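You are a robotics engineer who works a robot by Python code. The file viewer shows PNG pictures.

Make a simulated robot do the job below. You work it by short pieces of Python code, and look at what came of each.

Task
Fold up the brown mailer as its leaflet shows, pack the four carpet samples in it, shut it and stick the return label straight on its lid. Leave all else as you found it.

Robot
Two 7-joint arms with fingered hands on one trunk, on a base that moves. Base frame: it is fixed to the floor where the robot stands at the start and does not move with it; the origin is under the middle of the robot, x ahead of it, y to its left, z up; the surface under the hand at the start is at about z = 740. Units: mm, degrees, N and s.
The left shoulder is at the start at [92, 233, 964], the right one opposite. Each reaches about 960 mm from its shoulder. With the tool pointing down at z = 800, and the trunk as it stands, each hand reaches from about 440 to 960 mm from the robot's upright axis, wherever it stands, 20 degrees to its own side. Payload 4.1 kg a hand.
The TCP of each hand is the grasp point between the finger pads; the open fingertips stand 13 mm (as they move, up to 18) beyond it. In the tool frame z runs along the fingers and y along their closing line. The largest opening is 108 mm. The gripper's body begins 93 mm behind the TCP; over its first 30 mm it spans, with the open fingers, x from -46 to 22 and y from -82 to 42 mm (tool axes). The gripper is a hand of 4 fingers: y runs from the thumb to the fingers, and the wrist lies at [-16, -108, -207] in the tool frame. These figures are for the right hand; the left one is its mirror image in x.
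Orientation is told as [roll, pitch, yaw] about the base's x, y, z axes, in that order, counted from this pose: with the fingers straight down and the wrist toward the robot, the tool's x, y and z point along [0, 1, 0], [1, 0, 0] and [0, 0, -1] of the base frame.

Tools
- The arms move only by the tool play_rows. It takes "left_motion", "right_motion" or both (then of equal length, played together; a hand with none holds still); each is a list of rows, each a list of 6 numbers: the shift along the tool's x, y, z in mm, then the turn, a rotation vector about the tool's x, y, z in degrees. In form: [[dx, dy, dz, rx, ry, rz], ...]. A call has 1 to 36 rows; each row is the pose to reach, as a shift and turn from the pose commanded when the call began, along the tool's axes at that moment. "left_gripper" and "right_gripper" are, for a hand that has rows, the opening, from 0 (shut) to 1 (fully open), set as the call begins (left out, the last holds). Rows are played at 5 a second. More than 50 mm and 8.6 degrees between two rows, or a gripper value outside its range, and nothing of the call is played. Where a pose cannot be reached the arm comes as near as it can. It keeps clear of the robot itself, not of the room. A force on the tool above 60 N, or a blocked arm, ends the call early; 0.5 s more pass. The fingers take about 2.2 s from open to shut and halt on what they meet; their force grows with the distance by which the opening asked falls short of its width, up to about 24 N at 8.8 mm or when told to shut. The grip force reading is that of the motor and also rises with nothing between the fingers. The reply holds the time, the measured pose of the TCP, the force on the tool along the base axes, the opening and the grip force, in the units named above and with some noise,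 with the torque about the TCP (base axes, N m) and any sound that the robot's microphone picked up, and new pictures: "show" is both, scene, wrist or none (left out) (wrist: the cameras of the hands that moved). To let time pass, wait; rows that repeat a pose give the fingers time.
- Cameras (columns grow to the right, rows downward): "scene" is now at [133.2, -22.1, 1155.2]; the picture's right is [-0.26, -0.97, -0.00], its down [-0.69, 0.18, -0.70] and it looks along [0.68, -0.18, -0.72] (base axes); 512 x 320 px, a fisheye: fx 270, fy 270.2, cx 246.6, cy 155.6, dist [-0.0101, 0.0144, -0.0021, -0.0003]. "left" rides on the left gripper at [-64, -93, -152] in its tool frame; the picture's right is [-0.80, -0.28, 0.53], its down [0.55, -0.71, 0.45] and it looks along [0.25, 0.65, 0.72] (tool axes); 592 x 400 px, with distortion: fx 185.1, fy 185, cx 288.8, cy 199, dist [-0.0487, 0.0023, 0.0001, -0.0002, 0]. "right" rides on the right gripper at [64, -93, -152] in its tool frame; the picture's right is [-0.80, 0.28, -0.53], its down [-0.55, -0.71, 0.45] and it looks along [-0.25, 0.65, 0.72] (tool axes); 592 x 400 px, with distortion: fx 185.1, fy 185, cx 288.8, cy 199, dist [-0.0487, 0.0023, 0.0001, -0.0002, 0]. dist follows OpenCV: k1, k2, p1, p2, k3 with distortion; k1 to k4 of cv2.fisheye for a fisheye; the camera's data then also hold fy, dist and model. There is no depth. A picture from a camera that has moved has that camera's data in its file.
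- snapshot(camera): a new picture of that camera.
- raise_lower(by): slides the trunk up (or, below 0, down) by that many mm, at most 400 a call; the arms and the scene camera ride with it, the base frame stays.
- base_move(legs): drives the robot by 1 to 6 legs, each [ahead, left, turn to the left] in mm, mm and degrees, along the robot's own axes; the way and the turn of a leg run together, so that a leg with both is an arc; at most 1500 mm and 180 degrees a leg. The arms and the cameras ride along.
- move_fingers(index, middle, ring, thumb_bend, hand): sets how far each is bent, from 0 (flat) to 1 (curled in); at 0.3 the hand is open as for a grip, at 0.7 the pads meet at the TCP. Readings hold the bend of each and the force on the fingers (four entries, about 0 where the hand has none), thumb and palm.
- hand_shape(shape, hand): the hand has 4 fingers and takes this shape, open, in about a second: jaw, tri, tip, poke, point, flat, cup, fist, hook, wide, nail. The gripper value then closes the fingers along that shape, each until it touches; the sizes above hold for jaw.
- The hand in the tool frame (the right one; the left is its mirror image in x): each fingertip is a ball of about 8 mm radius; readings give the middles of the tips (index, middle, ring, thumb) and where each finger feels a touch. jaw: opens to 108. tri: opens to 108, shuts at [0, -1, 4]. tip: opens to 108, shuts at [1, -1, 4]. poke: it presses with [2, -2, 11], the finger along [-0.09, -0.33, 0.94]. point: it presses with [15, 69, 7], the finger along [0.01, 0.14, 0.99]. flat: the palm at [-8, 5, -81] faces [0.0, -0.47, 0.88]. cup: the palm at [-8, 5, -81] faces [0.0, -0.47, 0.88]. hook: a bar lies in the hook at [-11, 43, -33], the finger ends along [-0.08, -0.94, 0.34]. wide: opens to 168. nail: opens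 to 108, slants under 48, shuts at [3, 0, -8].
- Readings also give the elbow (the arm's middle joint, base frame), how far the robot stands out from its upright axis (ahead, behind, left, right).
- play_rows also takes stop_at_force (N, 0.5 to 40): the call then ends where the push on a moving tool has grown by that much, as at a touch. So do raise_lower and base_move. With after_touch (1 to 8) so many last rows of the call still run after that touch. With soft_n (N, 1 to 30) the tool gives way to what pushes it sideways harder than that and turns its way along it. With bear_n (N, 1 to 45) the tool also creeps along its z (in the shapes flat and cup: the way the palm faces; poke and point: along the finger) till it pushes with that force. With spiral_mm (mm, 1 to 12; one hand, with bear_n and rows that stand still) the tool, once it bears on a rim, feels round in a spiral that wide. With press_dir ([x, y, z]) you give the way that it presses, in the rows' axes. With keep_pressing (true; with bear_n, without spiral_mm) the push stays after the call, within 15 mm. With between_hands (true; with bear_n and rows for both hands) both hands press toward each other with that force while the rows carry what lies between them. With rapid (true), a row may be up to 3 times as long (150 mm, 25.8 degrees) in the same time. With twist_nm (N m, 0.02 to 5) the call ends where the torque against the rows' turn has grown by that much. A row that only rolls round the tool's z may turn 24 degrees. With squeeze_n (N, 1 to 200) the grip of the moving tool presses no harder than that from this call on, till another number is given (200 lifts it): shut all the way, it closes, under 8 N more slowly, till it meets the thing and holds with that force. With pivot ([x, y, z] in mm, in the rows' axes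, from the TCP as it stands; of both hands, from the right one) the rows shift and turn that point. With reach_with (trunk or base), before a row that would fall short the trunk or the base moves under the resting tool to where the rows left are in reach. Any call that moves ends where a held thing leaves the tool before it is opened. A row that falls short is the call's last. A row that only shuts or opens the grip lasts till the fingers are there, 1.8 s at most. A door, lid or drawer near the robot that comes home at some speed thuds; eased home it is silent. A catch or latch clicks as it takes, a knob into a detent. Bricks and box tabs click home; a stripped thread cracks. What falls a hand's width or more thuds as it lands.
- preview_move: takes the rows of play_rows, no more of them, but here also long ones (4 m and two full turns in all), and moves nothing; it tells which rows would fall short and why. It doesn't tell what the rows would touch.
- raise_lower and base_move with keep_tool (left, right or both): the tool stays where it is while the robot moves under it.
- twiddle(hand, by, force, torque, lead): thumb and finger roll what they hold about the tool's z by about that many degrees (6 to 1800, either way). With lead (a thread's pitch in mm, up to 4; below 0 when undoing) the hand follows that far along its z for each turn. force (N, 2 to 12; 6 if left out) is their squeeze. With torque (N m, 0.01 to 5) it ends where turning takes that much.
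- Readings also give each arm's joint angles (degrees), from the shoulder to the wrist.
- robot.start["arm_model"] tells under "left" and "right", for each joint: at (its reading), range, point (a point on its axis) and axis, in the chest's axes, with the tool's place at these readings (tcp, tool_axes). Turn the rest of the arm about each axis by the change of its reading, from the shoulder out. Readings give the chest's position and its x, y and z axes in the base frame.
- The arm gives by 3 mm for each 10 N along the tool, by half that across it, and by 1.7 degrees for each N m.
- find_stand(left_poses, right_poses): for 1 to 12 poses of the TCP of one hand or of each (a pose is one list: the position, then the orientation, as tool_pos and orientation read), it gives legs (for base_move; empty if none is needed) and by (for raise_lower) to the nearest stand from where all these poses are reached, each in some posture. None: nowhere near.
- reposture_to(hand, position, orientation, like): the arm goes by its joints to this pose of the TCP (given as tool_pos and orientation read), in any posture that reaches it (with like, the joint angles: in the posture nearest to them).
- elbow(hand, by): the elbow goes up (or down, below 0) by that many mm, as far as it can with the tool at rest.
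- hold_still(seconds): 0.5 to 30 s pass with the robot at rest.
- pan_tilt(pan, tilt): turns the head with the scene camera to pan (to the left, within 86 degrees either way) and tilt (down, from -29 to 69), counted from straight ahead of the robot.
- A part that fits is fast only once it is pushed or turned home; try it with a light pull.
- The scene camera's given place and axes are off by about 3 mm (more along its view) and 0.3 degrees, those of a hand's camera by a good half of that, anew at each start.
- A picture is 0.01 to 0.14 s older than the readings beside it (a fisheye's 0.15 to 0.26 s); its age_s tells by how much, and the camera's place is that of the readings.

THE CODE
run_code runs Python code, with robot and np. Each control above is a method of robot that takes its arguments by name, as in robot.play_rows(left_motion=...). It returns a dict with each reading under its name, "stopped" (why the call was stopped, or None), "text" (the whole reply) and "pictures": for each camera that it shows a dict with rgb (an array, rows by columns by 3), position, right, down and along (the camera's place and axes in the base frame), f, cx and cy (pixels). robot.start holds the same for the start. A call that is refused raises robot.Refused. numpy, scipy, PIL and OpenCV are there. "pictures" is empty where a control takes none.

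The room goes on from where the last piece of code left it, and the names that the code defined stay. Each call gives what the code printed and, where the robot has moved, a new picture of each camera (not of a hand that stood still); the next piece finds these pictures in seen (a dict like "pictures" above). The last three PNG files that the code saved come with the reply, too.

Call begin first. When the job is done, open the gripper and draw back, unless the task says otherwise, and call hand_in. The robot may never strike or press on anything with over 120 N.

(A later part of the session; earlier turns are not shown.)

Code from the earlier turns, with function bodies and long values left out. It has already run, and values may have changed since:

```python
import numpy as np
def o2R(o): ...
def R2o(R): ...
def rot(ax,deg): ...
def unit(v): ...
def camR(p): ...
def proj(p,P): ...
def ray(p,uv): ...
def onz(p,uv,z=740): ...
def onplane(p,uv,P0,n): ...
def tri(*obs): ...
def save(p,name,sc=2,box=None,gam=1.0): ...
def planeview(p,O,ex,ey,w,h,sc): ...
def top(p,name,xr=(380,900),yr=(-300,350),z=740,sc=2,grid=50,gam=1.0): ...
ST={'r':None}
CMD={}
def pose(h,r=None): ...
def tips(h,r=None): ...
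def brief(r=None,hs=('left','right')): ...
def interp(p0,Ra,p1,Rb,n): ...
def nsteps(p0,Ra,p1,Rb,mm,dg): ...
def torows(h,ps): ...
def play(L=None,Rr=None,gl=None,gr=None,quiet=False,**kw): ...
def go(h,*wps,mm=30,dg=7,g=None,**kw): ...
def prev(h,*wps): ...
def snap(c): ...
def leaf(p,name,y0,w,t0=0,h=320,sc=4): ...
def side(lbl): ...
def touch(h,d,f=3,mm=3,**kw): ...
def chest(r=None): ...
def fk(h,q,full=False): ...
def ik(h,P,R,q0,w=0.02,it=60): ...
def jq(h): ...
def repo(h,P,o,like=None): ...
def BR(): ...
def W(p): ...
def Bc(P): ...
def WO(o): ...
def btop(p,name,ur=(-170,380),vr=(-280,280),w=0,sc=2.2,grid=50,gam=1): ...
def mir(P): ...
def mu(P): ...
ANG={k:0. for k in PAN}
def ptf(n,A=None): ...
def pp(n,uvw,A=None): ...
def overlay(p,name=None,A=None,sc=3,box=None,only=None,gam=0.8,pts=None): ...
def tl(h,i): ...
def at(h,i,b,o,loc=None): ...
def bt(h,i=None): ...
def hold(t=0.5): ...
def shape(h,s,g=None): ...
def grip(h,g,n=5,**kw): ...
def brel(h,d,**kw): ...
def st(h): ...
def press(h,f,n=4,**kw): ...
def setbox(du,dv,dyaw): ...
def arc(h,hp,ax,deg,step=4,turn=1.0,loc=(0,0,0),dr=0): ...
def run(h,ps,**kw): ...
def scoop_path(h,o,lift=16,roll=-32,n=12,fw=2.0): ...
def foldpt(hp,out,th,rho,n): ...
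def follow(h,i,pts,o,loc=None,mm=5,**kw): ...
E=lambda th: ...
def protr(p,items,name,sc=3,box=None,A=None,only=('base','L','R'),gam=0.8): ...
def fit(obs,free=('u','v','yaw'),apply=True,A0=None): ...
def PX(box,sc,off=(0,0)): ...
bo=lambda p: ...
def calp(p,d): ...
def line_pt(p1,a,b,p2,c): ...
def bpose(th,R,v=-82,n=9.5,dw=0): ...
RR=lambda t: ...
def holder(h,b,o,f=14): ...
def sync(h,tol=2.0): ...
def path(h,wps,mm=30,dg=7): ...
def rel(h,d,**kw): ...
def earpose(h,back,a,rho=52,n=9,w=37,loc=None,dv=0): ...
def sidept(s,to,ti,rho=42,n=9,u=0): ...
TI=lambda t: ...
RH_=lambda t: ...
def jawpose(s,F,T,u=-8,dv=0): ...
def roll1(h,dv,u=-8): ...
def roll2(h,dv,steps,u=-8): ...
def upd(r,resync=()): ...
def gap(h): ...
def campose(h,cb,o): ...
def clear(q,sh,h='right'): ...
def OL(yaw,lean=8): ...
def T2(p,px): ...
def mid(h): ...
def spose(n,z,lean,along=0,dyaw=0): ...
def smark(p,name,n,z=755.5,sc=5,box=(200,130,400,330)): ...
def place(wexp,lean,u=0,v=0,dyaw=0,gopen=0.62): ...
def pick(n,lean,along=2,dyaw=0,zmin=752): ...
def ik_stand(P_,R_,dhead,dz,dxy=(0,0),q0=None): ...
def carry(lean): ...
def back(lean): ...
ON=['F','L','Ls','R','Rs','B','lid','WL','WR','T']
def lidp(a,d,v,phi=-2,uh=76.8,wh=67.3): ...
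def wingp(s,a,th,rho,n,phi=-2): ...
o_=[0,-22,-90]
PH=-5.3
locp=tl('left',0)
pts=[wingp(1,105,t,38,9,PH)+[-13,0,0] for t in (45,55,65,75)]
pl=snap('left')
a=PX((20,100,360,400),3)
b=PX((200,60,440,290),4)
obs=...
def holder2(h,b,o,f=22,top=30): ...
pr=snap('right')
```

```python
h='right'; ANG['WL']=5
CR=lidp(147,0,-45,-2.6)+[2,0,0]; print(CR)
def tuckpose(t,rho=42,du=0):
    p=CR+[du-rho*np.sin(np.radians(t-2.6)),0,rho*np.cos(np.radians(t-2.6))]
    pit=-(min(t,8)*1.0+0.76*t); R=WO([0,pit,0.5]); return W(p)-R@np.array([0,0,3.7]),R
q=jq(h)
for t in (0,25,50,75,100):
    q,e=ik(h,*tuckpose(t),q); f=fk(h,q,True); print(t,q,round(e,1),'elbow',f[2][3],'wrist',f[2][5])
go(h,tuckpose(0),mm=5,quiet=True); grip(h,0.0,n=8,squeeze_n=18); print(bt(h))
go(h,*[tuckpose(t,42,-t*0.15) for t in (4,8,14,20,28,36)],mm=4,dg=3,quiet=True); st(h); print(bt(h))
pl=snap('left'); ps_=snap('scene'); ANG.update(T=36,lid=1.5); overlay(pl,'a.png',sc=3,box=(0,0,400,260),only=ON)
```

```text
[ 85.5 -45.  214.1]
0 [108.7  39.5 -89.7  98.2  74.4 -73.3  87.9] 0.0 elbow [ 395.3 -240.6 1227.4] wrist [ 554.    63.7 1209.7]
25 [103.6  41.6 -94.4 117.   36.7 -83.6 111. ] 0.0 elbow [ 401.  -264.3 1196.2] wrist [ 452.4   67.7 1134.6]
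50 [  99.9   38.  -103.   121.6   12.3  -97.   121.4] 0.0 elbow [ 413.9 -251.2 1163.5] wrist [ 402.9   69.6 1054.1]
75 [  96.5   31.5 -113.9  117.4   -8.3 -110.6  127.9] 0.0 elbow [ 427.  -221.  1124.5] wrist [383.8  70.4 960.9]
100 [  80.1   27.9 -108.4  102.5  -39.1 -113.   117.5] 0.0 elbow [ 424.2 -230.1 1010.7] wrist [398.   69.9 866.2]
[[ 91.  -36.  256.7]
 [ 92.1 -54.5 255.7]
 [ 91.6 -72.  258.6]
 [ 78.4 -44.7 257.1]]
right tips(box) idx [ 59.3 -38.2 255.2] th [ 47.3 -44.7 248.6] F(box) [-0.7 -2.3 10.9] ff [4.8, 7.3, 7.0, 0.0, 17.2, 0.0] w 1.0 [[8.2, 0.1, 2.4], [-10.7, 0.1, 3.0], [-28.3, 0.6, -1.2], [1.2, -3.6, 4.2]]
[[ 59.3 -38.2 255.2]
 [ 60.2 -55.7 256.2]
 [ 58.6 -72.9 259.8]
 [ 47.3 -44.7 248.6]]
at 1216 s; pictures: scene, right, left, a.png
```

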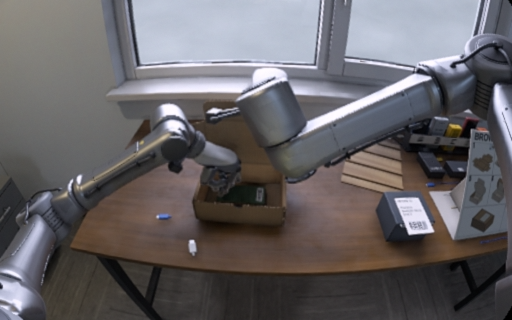

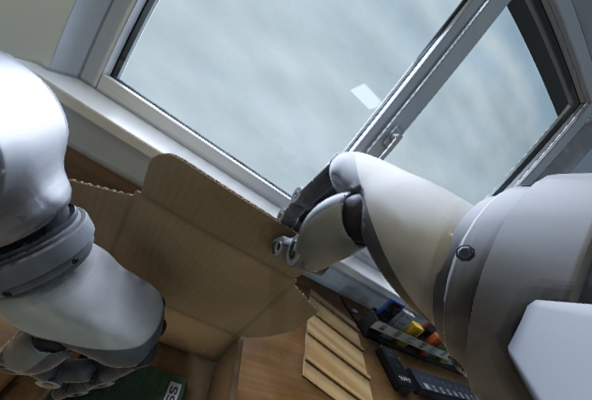

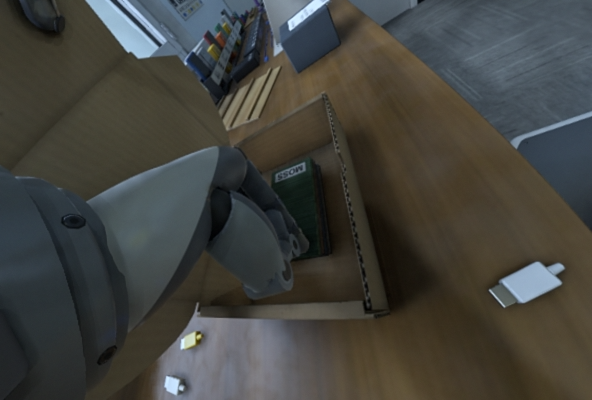

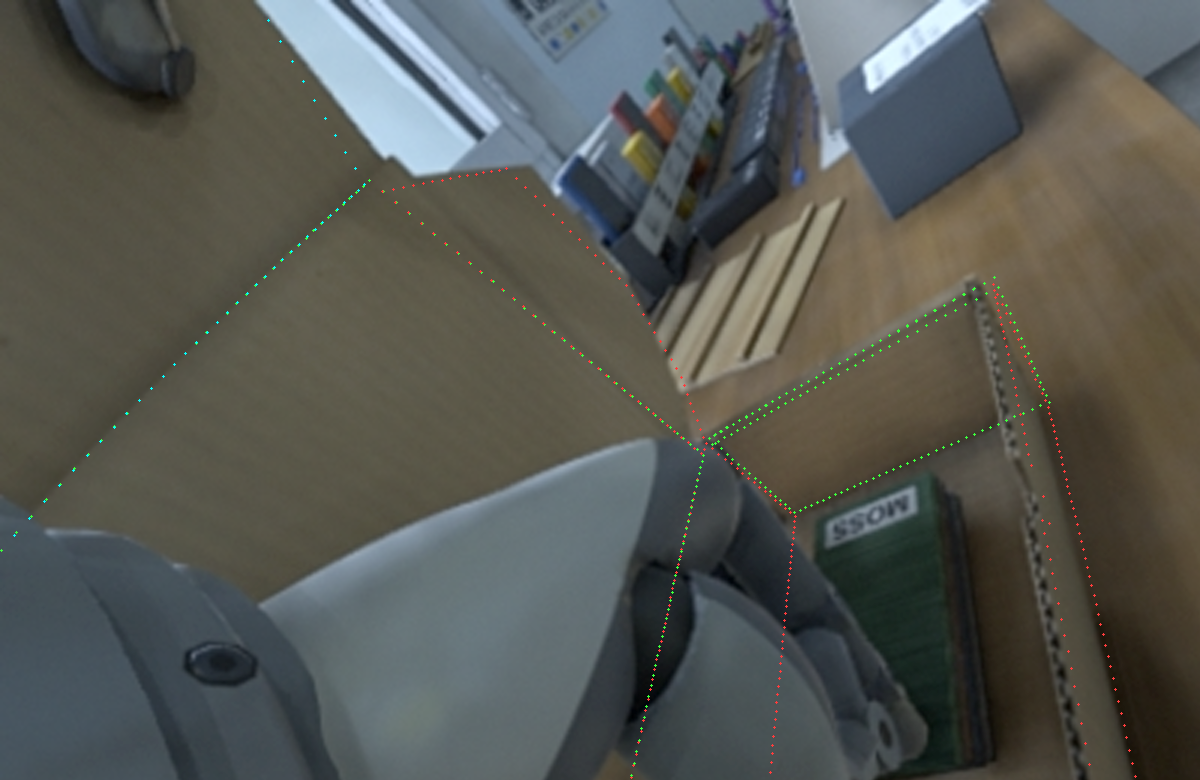

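```python
def tuckpose(t,rho=42,du=0):
    p=CR+[du-rho*np.sin(np.radians(t-2.6)),0,rho*np.cos(np.radians(t-2.6))]
    pit=-np.interp(t,[0,8,36,70,105],[0,14,35.4,57,76]); R=WO([0,pit,0.5])@rot('y',np.interp(t,[36,100],[0,10])); return W(p)-R@np.array([0,0,3.7]),R
def tth(h='right',rho=42):
    b_=bt(h); m=((b_[0]+b_[1])/2+b_[3])/2; D=np.hypot(m[0]-78,m[2]-67.3); return m,np.degrees(np.arccos(np.clip((D*D-147**2-rho**2)/(2*147*rho),-1,1)))
go(h,*[tuckpose(t,42,-5) for t in (42,48,54)],mm=4,dg=3,quiet=True); st(h); print(tth())
go(h,*[tuckpose(t,42,-5) for t in (60,65,70)],mm=4,dg=3,quiet=True,g=0.0,squeeze_n=11); st(h); print(tth(),jq(h))
pl=snap('left'); ANG.update(T=65,lid=3); overlay(pl,'a.png',sc=3,box=(0,0,400,260),only=ON)
```

```text
right tips(box) idx [ 49.6 -35.6 250.6] th [ 38.3 -43.6 242. ] F(box) [-4.  -7.3 15.9] ff [11.0, 8.0, 3.4, 0.0, 17.2, 0.0] w 3.0 [[9.6, 2.2, 2.1], [-9.0, 2.0, 3.1], [-28.1, 3.1, -0.5], [1.4, -1.3, 3.4]]
(array([ 44.2, -44.3, 246.4]), np.float64(37.06989506193257))
right tips(box) idx [ 43.7 -36.2 241.6] th [ 35.4 -44.4 229.1] F(box) [-1.7 -4.8  8.4] ff [6.2, 6.8, 1.1, 0.1, 7.9, 0.0] w 2.2 [[8.3, 2.0, 3.9], [-10.0, 2.5, 5.0], [-28.9, 2.3, -0.4], [0.5, -1.1, 1.9]]
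(array([ 40.3, -45.1, 234.8]), np.float64(60.445712080844416)) [  99.7   36.6 -112.6  123.    -3.4 -102.3  130.5]
at 1219 s; pictures: scene, right, left, a.png
```

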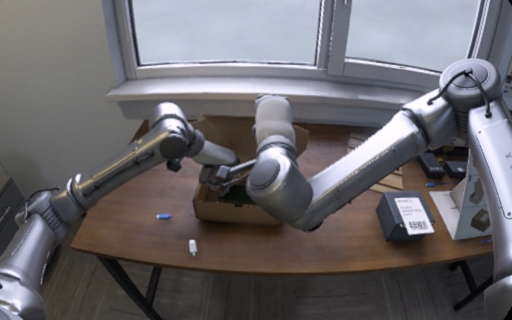

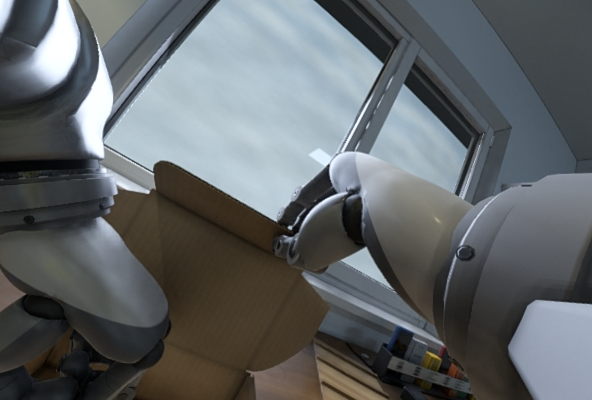

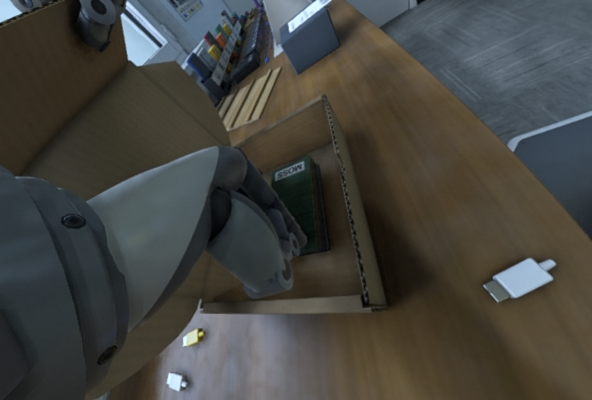

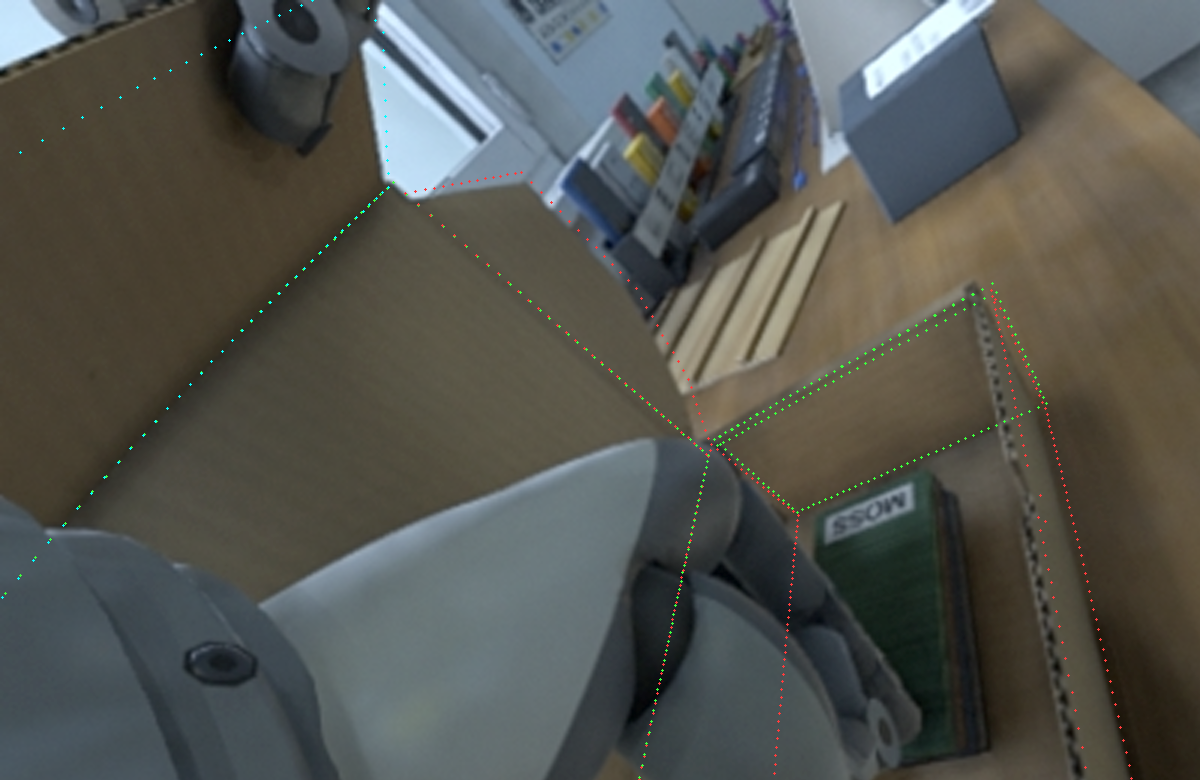

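```python
go(h,*[tuckpose(t,42,-2) for t in (76,82,88)],mm=4,dg=3,quiet=True,g=0.0,squeeze_n=7); st(h); print(tth(),jq(h)); st('left')
go(h,*[tuckpose(t,42,0) for t in (93,98)],mm=4,dg=3,quiet=True); st(h); print(tth(),jq(h)); st('left')
hold(); pl=snap('left'); pr=snap('right'); ANG.update(T=95,lid=1); overlay(pl,'a.png',sc=3,box=(0,0,400,260),only=ON); overlay(pr,'b.png',sc=2.5,box=(20,100,400,400),only=ON)
```

```text
right tips(box) idx [ 43.9 -37.7 224.3] th [ 36.5 -45.2 209.6] F(box) [-2.6 -3.2  6.3] ff [4.3, 7.1, 0.4, 0.0, 5.8, 0.0] w 2.4 [[7.7, 0.8, 6.1], [-9.7, 2.1, 5.3], [-26.7, 0.5, 1.9], [1.0, -3.6, 1.1]]
(array([ 41. , -45.8, 216.7]), np.float64(88.50308522912795)) [  96.7   33.8 -118.5  118.8  -16.1 -106.9  134.3]
left tips(box) idx [-9.1 45.5 39.1] th [-12.7  44.7  84.5] F(box) [-3.7  6.5 24.2] ff [24.8, 0.1, 0.1, 0.0, 0.1, 0.0] w 0.1 [[-5.7, -3.2, 8.1], None, None, None]
right tips(box) idx [ 43.5 -37.9 217.9] th [ 37.7 -45.4 202.5] F(box) [-1.1 -2.2  6. ] ff [2.5, 8.5, 0.6, 0.0, 5.8, 0.1] w 2.7 [[8.6, 0.9, 6.3], [-8.7, 1.6, 7.5], [-28.1, 2.5, 2.3], [0.9, -2.9, -0.3]]
(array([ 41.3, -45.7, 210. ]), np.float64(97.69974137606435)) [  92.4   33.5 -117.9  114.8  -25.1 -107.4  132.5]
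left tips(box) idx [-9.4 45.5 40.1] th [-12.8  44.2  84.5] F(box) [-1.4  2.4 23.6] ff [23.0, 0.0, 0.0, 0.0, 0.0, 0.0] w 0.1 [[-6.7, -3.8, 8.5], None, None, None]
at 1222 s; pictures: scene, right, a.png, b.png
```

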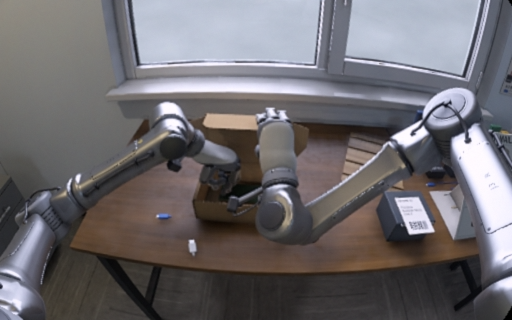

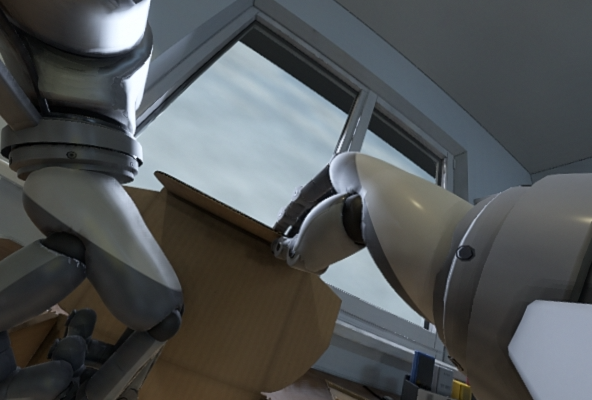

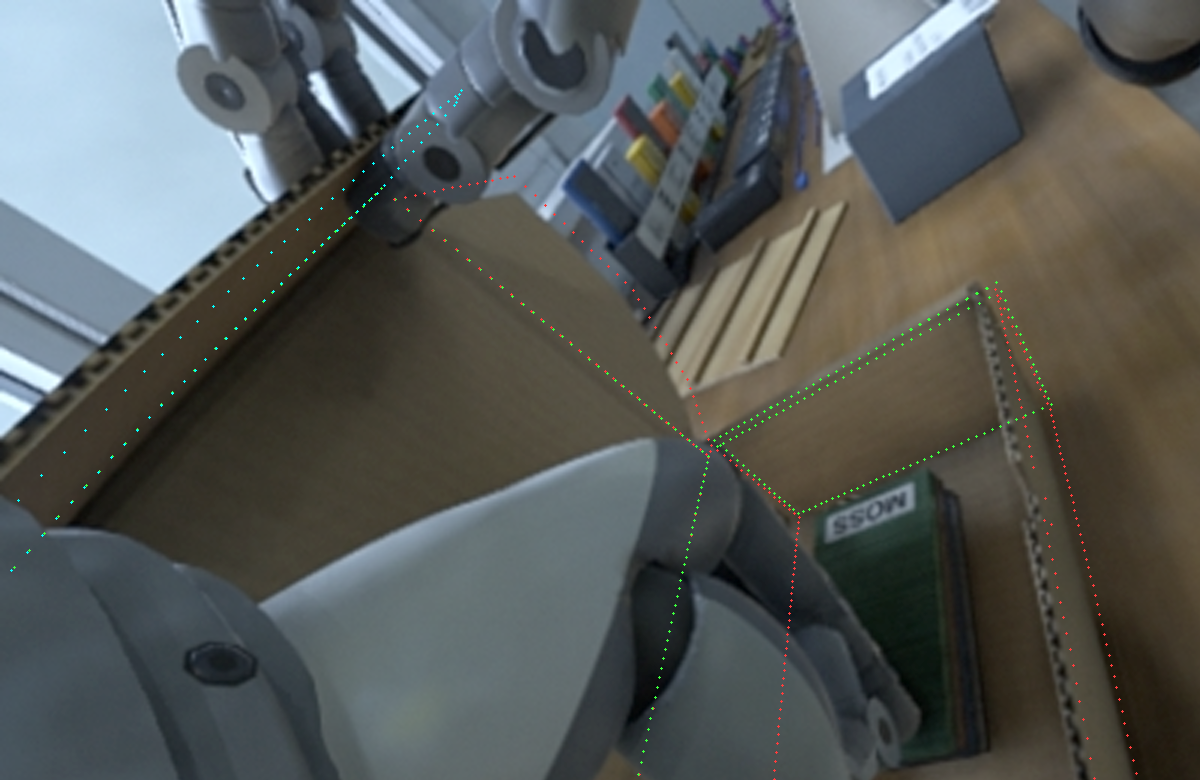

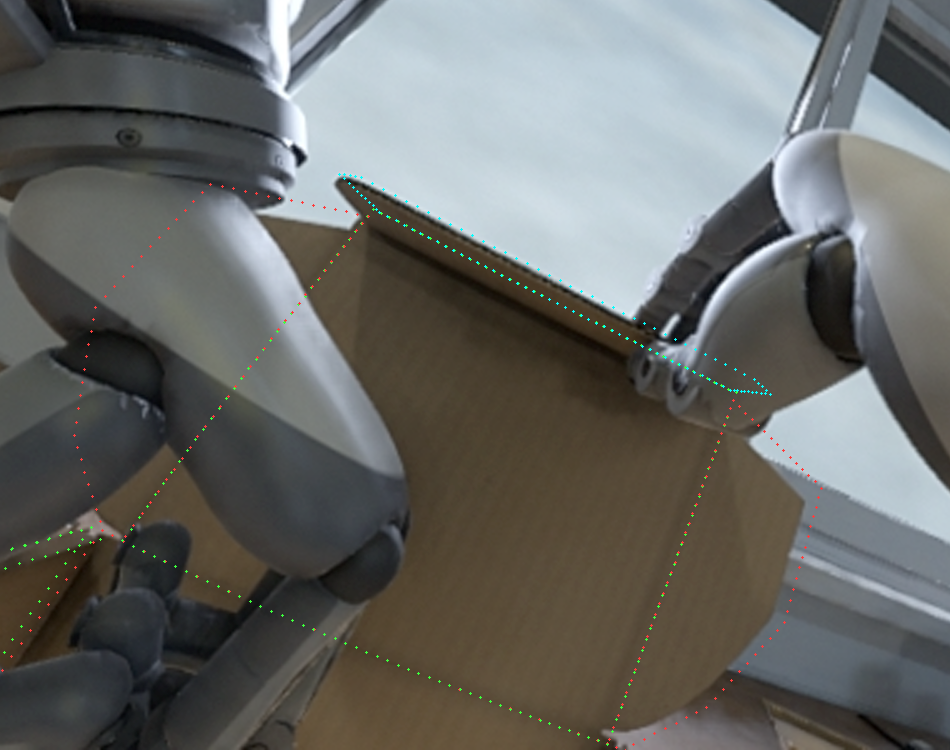

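```python
go(h,*[tuckpose(t,42,1) for t in (90,80,70,64)],mm=4,dg=3,quiet=True); st(h)
grip(h,0.35,n=6,squeeze_n=200)
p_,R_=CMD[h]; go(h,(p_-R_[:,2]*55,R_),mm=8,quiet=True)
go(h,(W([-40,-150,260]),WO([0,-25,25])),mm=15,quiet=True); print(jq(h),ST['r']['right_elbow'])
hold(); pl=snap('left'); pr=snap('right'); ANG.update(T=62,lid=0); overlay(pl,'a.png',sc=3,box=(0,0,400,260),only=ON); overlay(pr,'b.png',sc=2.5,box=(20,60,400,400),only=ON)
```

```text
right tips(box) idx [ 53.9 -37.  237.4] th [ 43.1 -45.6 224.8] F(box) [-0.  -1.5  0.4] ff [2.5, 4.1, 0.3, 0.0, 5.8, 0.1] w 0.9 [[8.2, 0.7, 5.0], [-8.7, 1.1, 6.0], None, [1.0, -1.8, 1.0]]
[ 104.1   72.3 -101.7  143.3   24.3  -57.5  101.9] [291.0, -433.1, 1216.7]
at 1233 s; pictures: scene, right, a.png, b.png
```

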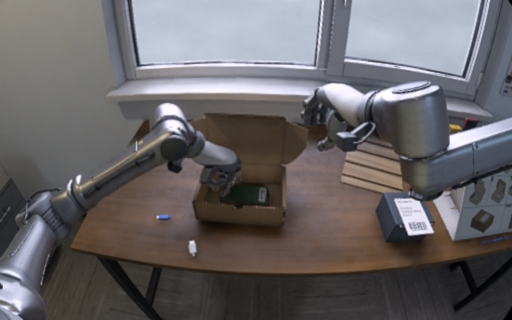

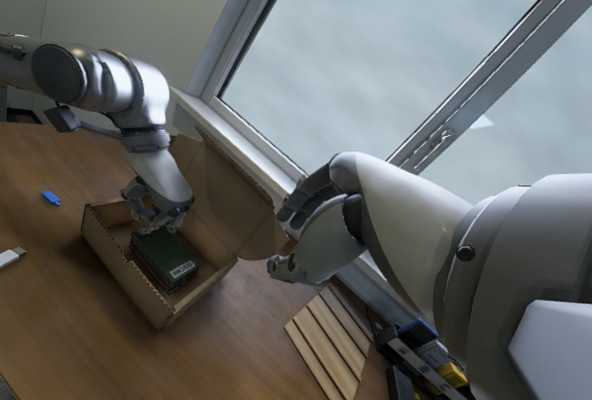

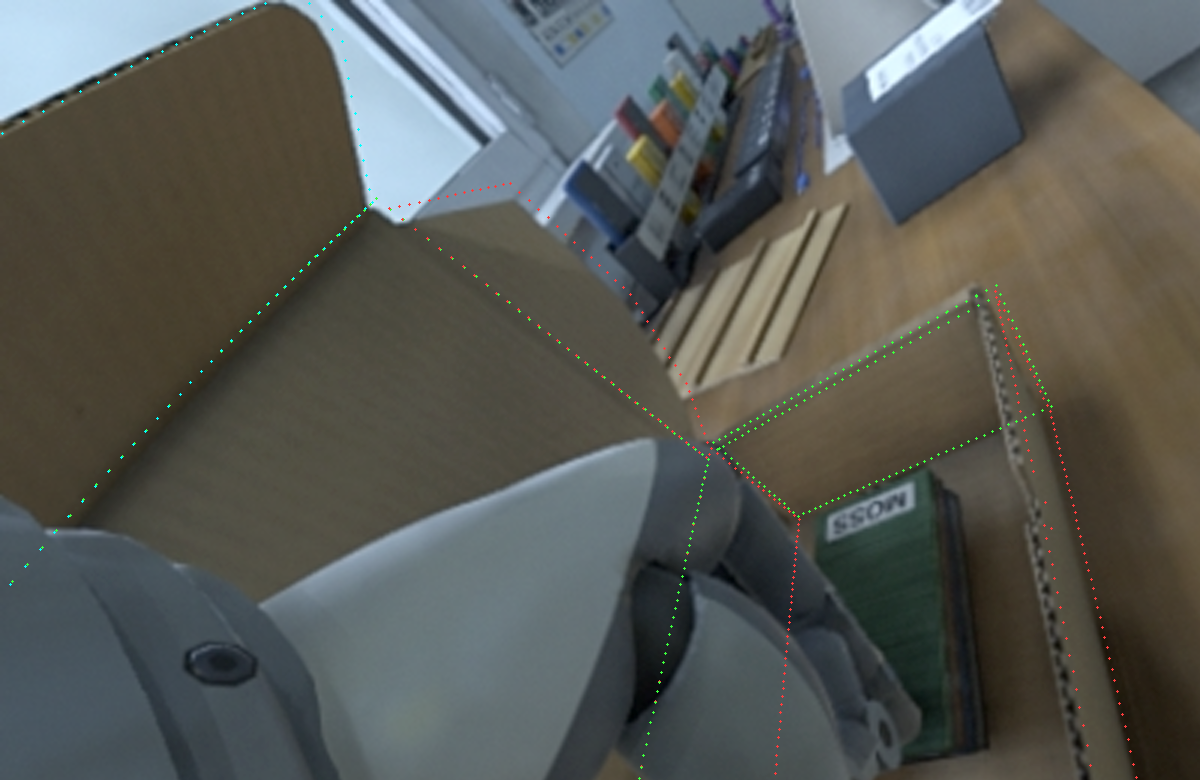

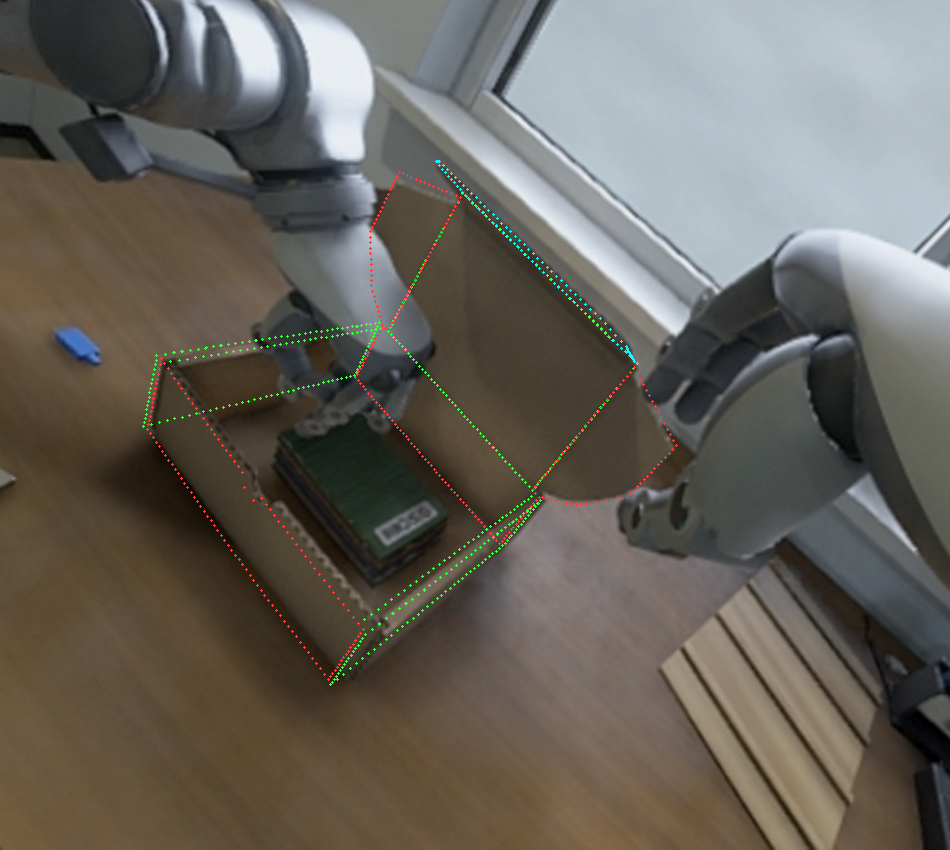

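```python
CMD['left']=pose('left'); rel('left',[0,0,8],mm=4,quiet=True)
r=upd(robot.base_move(legs=[[-70,0,0]],keep_tool='both'),('left','right')); print(r['robot x, y, heading'],r['stopped']); st('left')
touch('left',[0,0,-14],f=2.5,mm=2); press('left',22,n=6,keep_pressing=True); st('left')
go(h,(W([-40,-220,230]),WO([0,-40,18])),mm=15,quiet=True); shape(h,'point'); print(tl(h,slice(None)))
ow=[0,-48,15]
go(h,at(h,0,[40,-195,160],ow),mm=15,quiet=True); print(jq(h),ST['r']['right_elbow'])
hold(); pl=snap('left'); pr=snap('right'); overlay(pr,'b.png',sc=2.5,box=(20,60,400,400),only=ON); ps_=snap('scene'); overlay(ps_,'c.png',sc=5,box=(170,70,370,240),only=ON)
```

```text
[-104.4, 67.7, -0.3] None
left tips(box) idx [-3.5 39.4 41.1] th [-10.5  43.5  87.5] F(box) [ 2.5 -3.7 11.4] ff [11.5, 0.0, 0.0, 0.0, 0.0, 0.0] w 0.1 [[-4.6, 3.6, 12.0], None, None, None]
t=1238.1 STOP:stopped in row 2 (left hand): the force on the tool changed by as much as was asked; the commanded pose now lies on the row's line, as far along as the tool got
  left [576.7, 166.5, 786.6] [0.3, -0.1, -72.3] F [-0.5, -0.5, 1.0] w 0.1 g 0.0 ff [1.6, 0.0, 0.0, 0.0, 0.0, 0.1]
   > left_touch: [[-6.1, 2.1, 12.2], -, -, -]
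   > left joints allow a turn about the tool's z of: [150.0, -110.0]
   > stops so far: 5
   > stopped in row 2 (left hand): the force on the tool changed by as much as was asked; the commanded pose now lies on the row's line, as far along as the tool got
left tips(box) idx [-5.  40.7 39.7] th [-10.7  44.5  86. ] F(box) [ 0.7 -3.  23.3] ff [23.2, 0.1, 0.0, 0.0, 0.0, 0.0] w 0.1 [[-6.0, 4.2, 11.2], None, None, None]
[[ 15.6  70.2  -1.6]
 [ -9.9  -8.8 -53.3]
 [-27.2 -10.8 -62.1]
 [ 11.2  35.7 -29. ]]
[ 66.8  64.4 -98.5 117.2 -33.5 -61.7 122.8] [239.2, -453.7, 1036.8]
at 1246 s; pictures: scene, right, b.png, c.png
```

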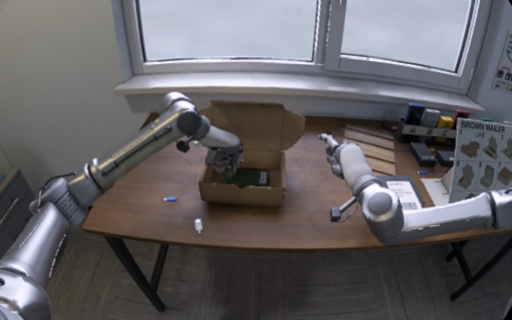

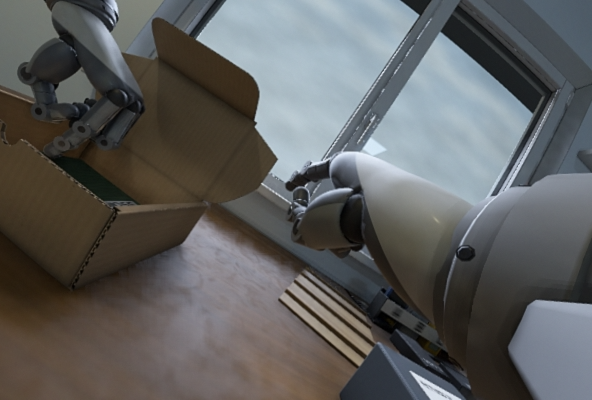

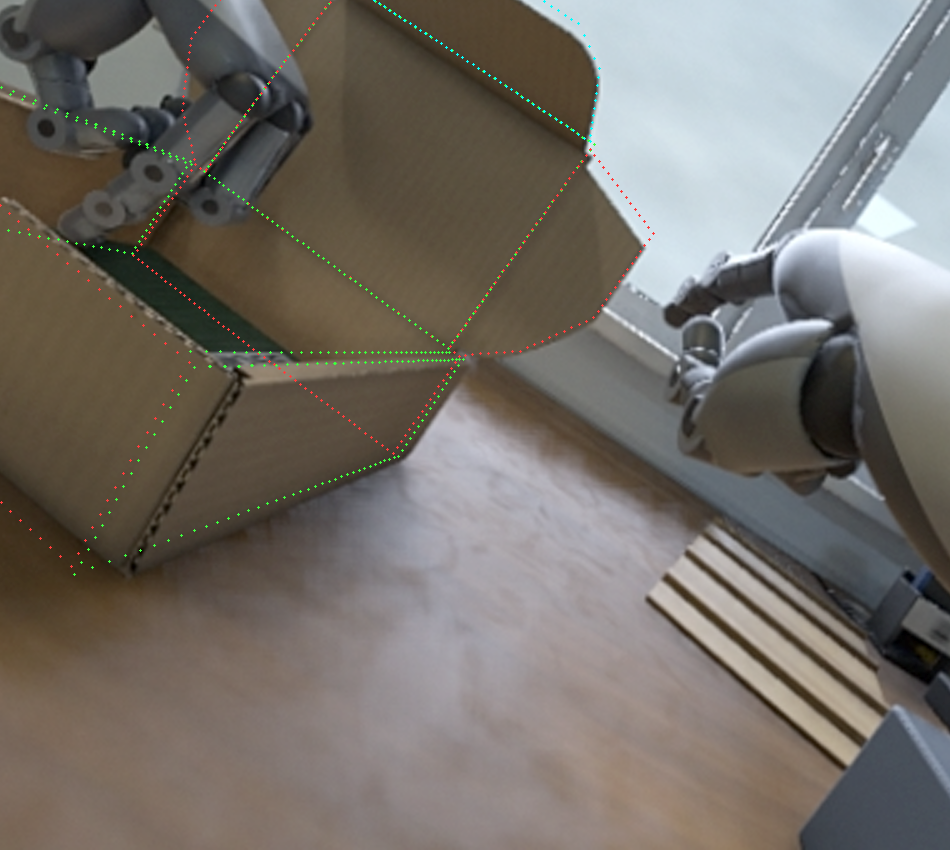

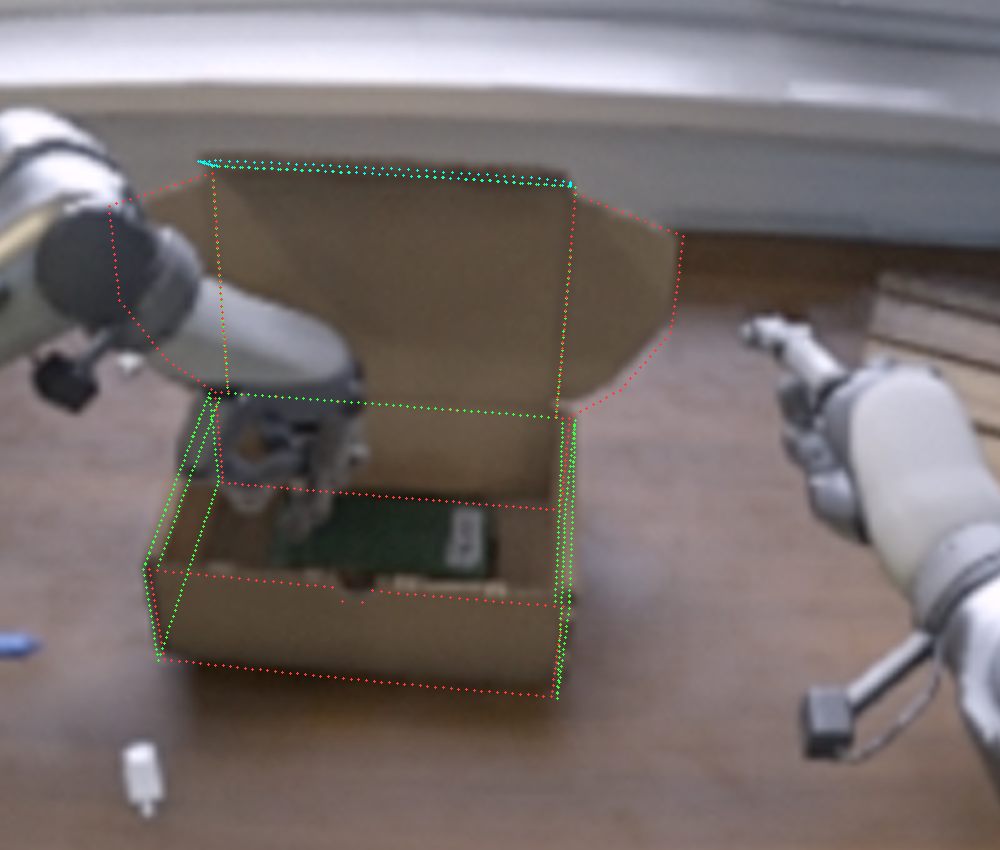

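```python
a=PX((20,60,400,400),2.5); b=PX((170,70,370,240),5)
obs=[(pr,a(132,572),'R',(-75.5,-107)),(pr,a(243,372),'R',(-75.5,-175)),(pr,a(405,457),'R',(75.5,-107)),(pr,a(470,360),'R',(75.5,-175)),(pr,a(643,245),'WR',(265,-155)),(pr,a(588,148),'lid',(289,-96)),
(pl,(975/3,288/3),'F',(-142,-104))]
overlay(pl,'a.png',sc=2,only=ON)
fit(obs[:-1]+[(ps_,b(147,562),'L',(-75.5,175)),(ps_,b(575,600),'R',(-75.5,-175))],free=('u','v','yaw','lid'))
overlay(pl,'a.png',sc=2,only=ON)
locp=tl(h,0)
r=follow(h,0,[[88,-180,160]],ow,loc=locp,mm=8,stop_at_force=2); st(h)
r=touch(h,BR()@[0,24,0],f=1.2,mm=1.5); st(h)
pr=snap('right'); overlay(pr,'b.png',sc=4,box=(180,80,380,260),only=ON)
```

```text
{'u': 6.2, 'v': -0.9, 'yaw': 1.9, 'lid': -0.5} res mm [2.8 1.  3.8 2.  7.3 4.  2.7 3. ]
{'O': array([583.7, 123.7, 743. ]), 'yaw': np.float64(-0.7581096602033153)}
right tips(box) idx [  90.  -179.9  158.8] th [  48.5 -195.9  153. ] F(box) [0.4 0.3 0.1] ff [0.1, 0.0, 0.0, 0.0, 0.0, 0.0] w 0.0 
t=1252.4 STOP:stopped in row 15 (right hand): the force on the tool changed by as much as was asked; the commanded pose now lies on the row's line, as far along as the tool got
  right [629.4, -62.8, 853.4] [0.2, -48.0, 13.9] F [1.0, -0.4, 0.0] w 103.6 g 0.1 ff [1.0, 0.1, 0.0, 0.1, 0.0, 0.0]
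   > left_touch: [[-4.2, 4.3, 12.5], -, -, -]
   > right_touch: [[21.0, 66.3, -8.4], -, -, -]
   > right joints allow a turn about the tool's z of: [110.0, -40.0]
   > stops so far: 5
   > stopped in row 15 (right hand): the force on the tool changed by as much as was asked; the commanded pose now lies on the row's line, as far along as the tool got
right tips(box) idx [  88.1 -159.2  161.3] th [  46.6 -175.   155.5] F(box) [ 1.  -0.4  0. ] ff [1.0, 0.1, 0.0, 0.1, 0.0, 0.0] w 103.6 [[21.0, 66.3, -8.4], None, None, None]
at 1252 s; pictures: scene, right, a.png, b.png
```

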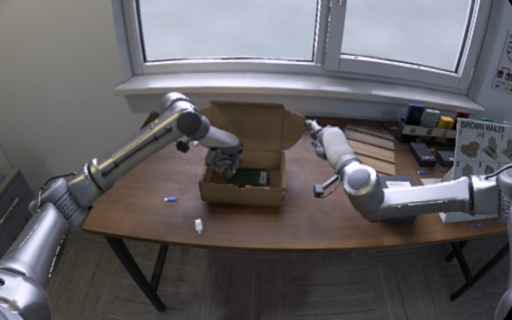

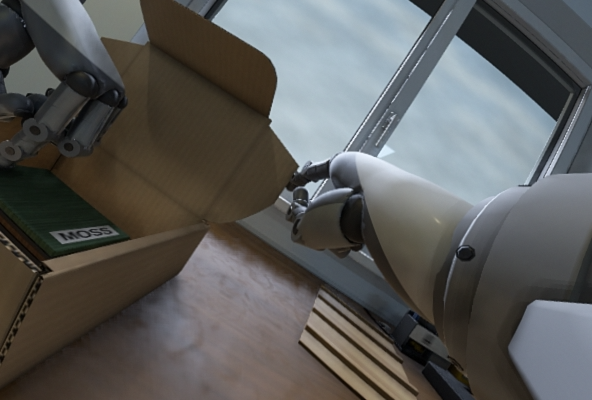

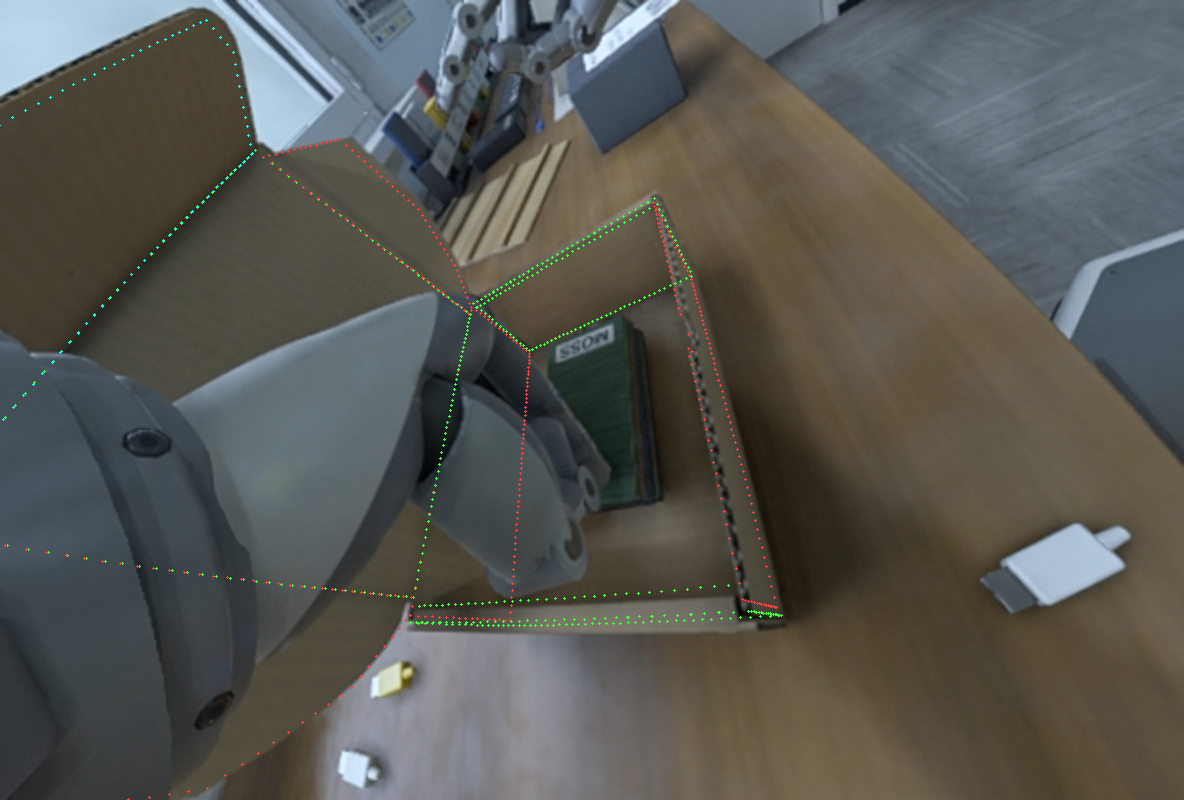

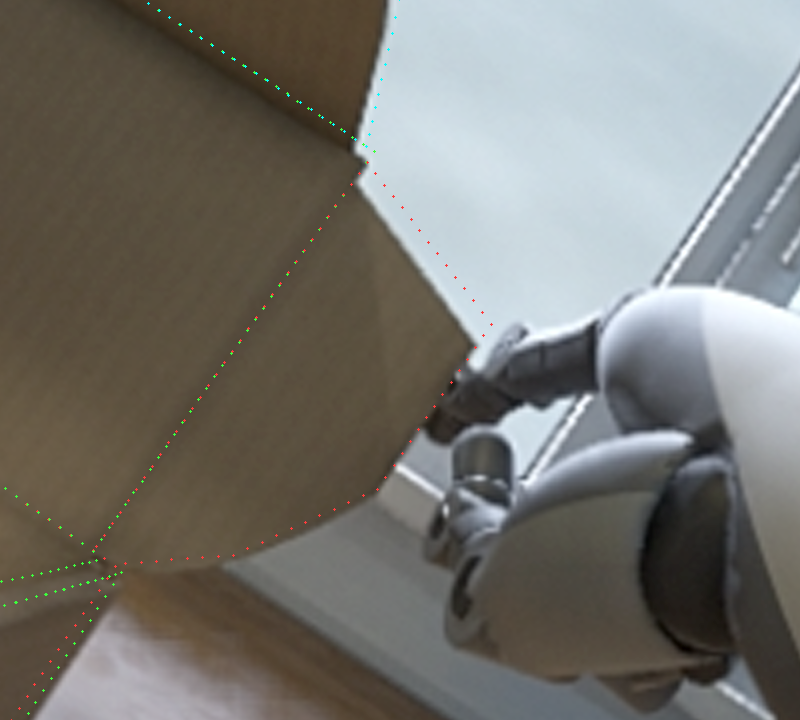

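```python
def tpt(h,i=0):
    t=ST['r'][h+'_touch'][i]
    if t is None: return None
    p,R=pose(h); return Bc(p+R@np.array(t))
print(tpt(h))
def edgept(s,t,uc,w=160,over=12,yaw=15,re=59,vc=96):
    e=np.array([uc-re*np.sin(np.radians(t)),vc+re*np.cos(np.radians(t))]); y=np.radians(yaw)
    p=e+7.5*np.array([np.sin(y),np.cos(y)])+over*np.array([np.cos(y),-np.sin(y)]); return [p[0],s*p[1],w]
print(edgept(-1,3,81))
follow(h,0,[[88,-166,160],[93,-164,160]],ow,loc=locp,mm=3)
pts=[edgept(-1,t,81+du) for t,du in ((4,0),(10,-2),(16,-5),(22,-7),(28,-8),(34,-8))]
pts=[np.array(p)+[0,2,0] for p in pts]
for p in (pts[:2],pts[2:4],pts[4:]):
    follow(h,0,p,ow,loc=locp,mm=2); st(h); print(tpt(h))
pr=snap('right'); ANG.update(WR=32,lid=2); overlay(pr,'b.png',sc=4,box=(150,60,380,260),only=ON); pl=snap('left'); overlay(pl,'a.png',sc=4,box=(80,0,340,200),only=ON)
```

```text
[  79.7 -156.   165.3]
[np.float64(91.44443133540403), np.float64(-159.05775770645764), 160]
right tips(box) idx [  82.7 -156.4  158.3] th [  41.6 -172.1  153.4] F(box) [ 0.3 -2.7  1.2] ff [2.9, 0.0, 0.0, 0.1, 0.0, 0.0] w 103.7 [[22.5, 66.8, -12.2], None, None, None]
[  71.8 -152.1  166.2]
right tips(box) idx [  65.8 -153.6  156.4] th [  24.5 -167.8  151.9] F(box) [ 1.2 -3.3  0.7] ff [3.8, 0.1, 0.1, 0.1, 0.0, 0.0] w 0.2 [[19.5, 66.0, -9.8], None, None, None]
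[  56.7 -150.4  162.5]
right tips(box) idx [  54.9 -146.6  159. ] th [  12.7 -162.   153.6] F(box) [ 0.4 -4.6  0.8] ff [4.0, 0.1, 0.0, 0.0, 0.1, 0.1] w 0.2 [[20.8, 66.0, -10.5], None, None, None]
[  44.1 -143.5  164.8]
at 1261 s; pictures: scene, right, left, b.png, a.png
```

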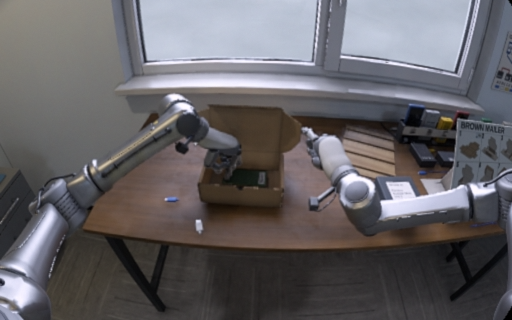

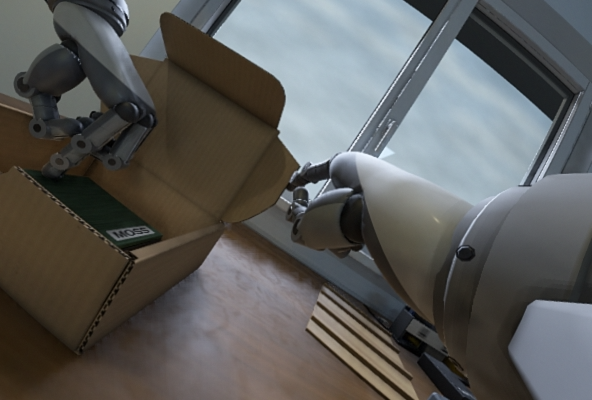

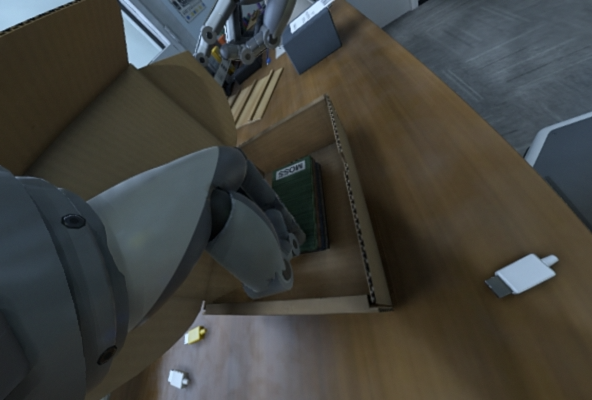

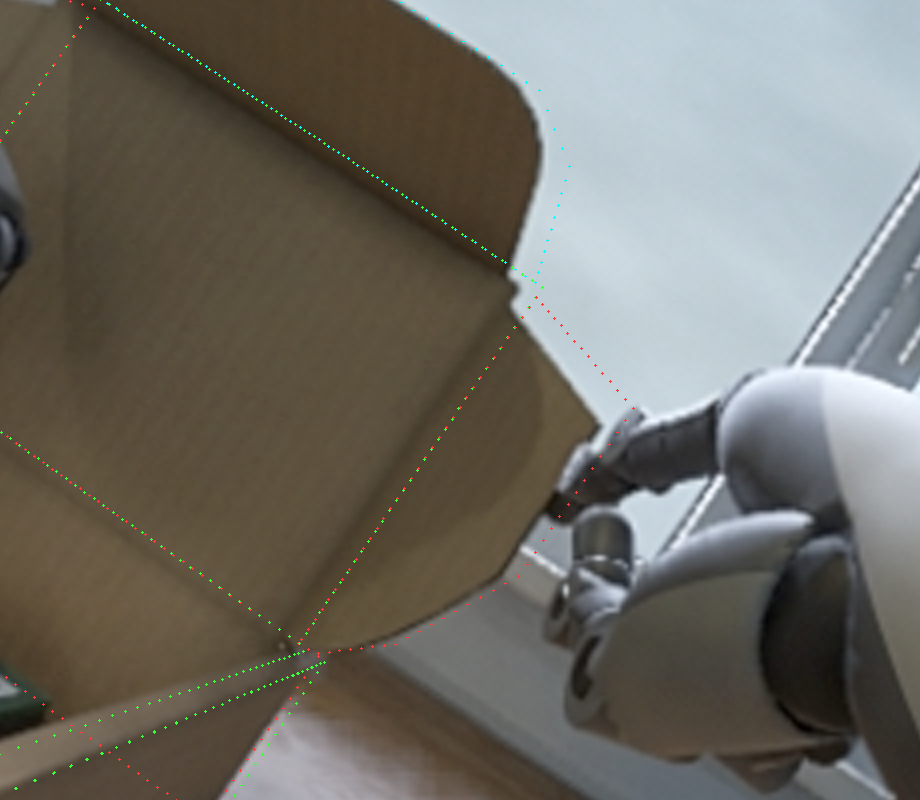

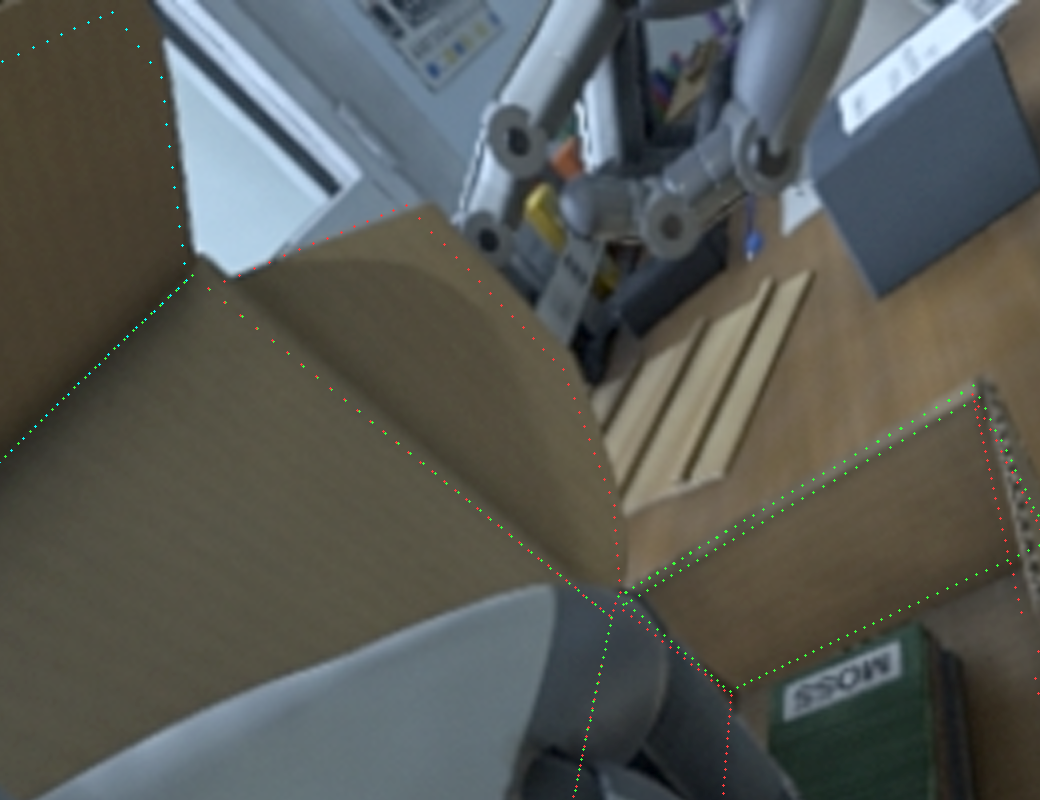

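```python
pts=[np.array(edgept(-1,t,75))+[0,3,0] for t in (42,50,58,66,74)]
follow(h,0,pts,ow,loc=locp,mm=3); st(h); print(tpt(h))
pts=[wingp(-1,93,t,46,8.5,1)+[0,3,0] for t in (82,90,96)]
follow(h,0,pts,[0,-48,20],loc=locp,mm=3); st(h); print(tpt(h)); st('left')
hold(); pr=snap('right'); ANG.update(WR=95,lid=2); overlay(pr,'b.png',sc=4,box=(150,60,380,290),only=ON); pl=snap('left'); overlay(pl,'a.png',sc=4,box=(80,0,340,200),only=ON)
```

```text
right tips(box) idx [  32.4 -113.1  159.7] th [  -9.8 -128.7  154.4] F(box) [-0.7 -2.1  0.7] ff [2.1, 0.0, 0.1, 0.0, 0.0, 0.1] w 0.2 [[21.5, 67.4, -5.2], None, None, None]
[  26.  -108.1  163. ]
right tips(box) idx [ 28.2 -96.7 155.9] th [ -11.3 -115.4  151.4] F(box) [ 0.1 -1.8  0.1] ff [2.3, 0.0, 0.1, 0.0, 0.0, 0.0] w 0.2 [[20.2, 73.2, 5.4], None, None, None]
[ 34.2 -89.1 157.2]
left tips(box) idx [-9.  45.9 37.6] th [-15.3  50.3  84.6] F(box) [-3.5  6.4 26. ] ff [26.1, 0.1, 0.0, 0.0, 0.1, 0.0] w 0.1 [[-5.1, 4.0, 9.4], None, None, None]
at 1267 s; pictures: scene, right, b.png, a.png
```

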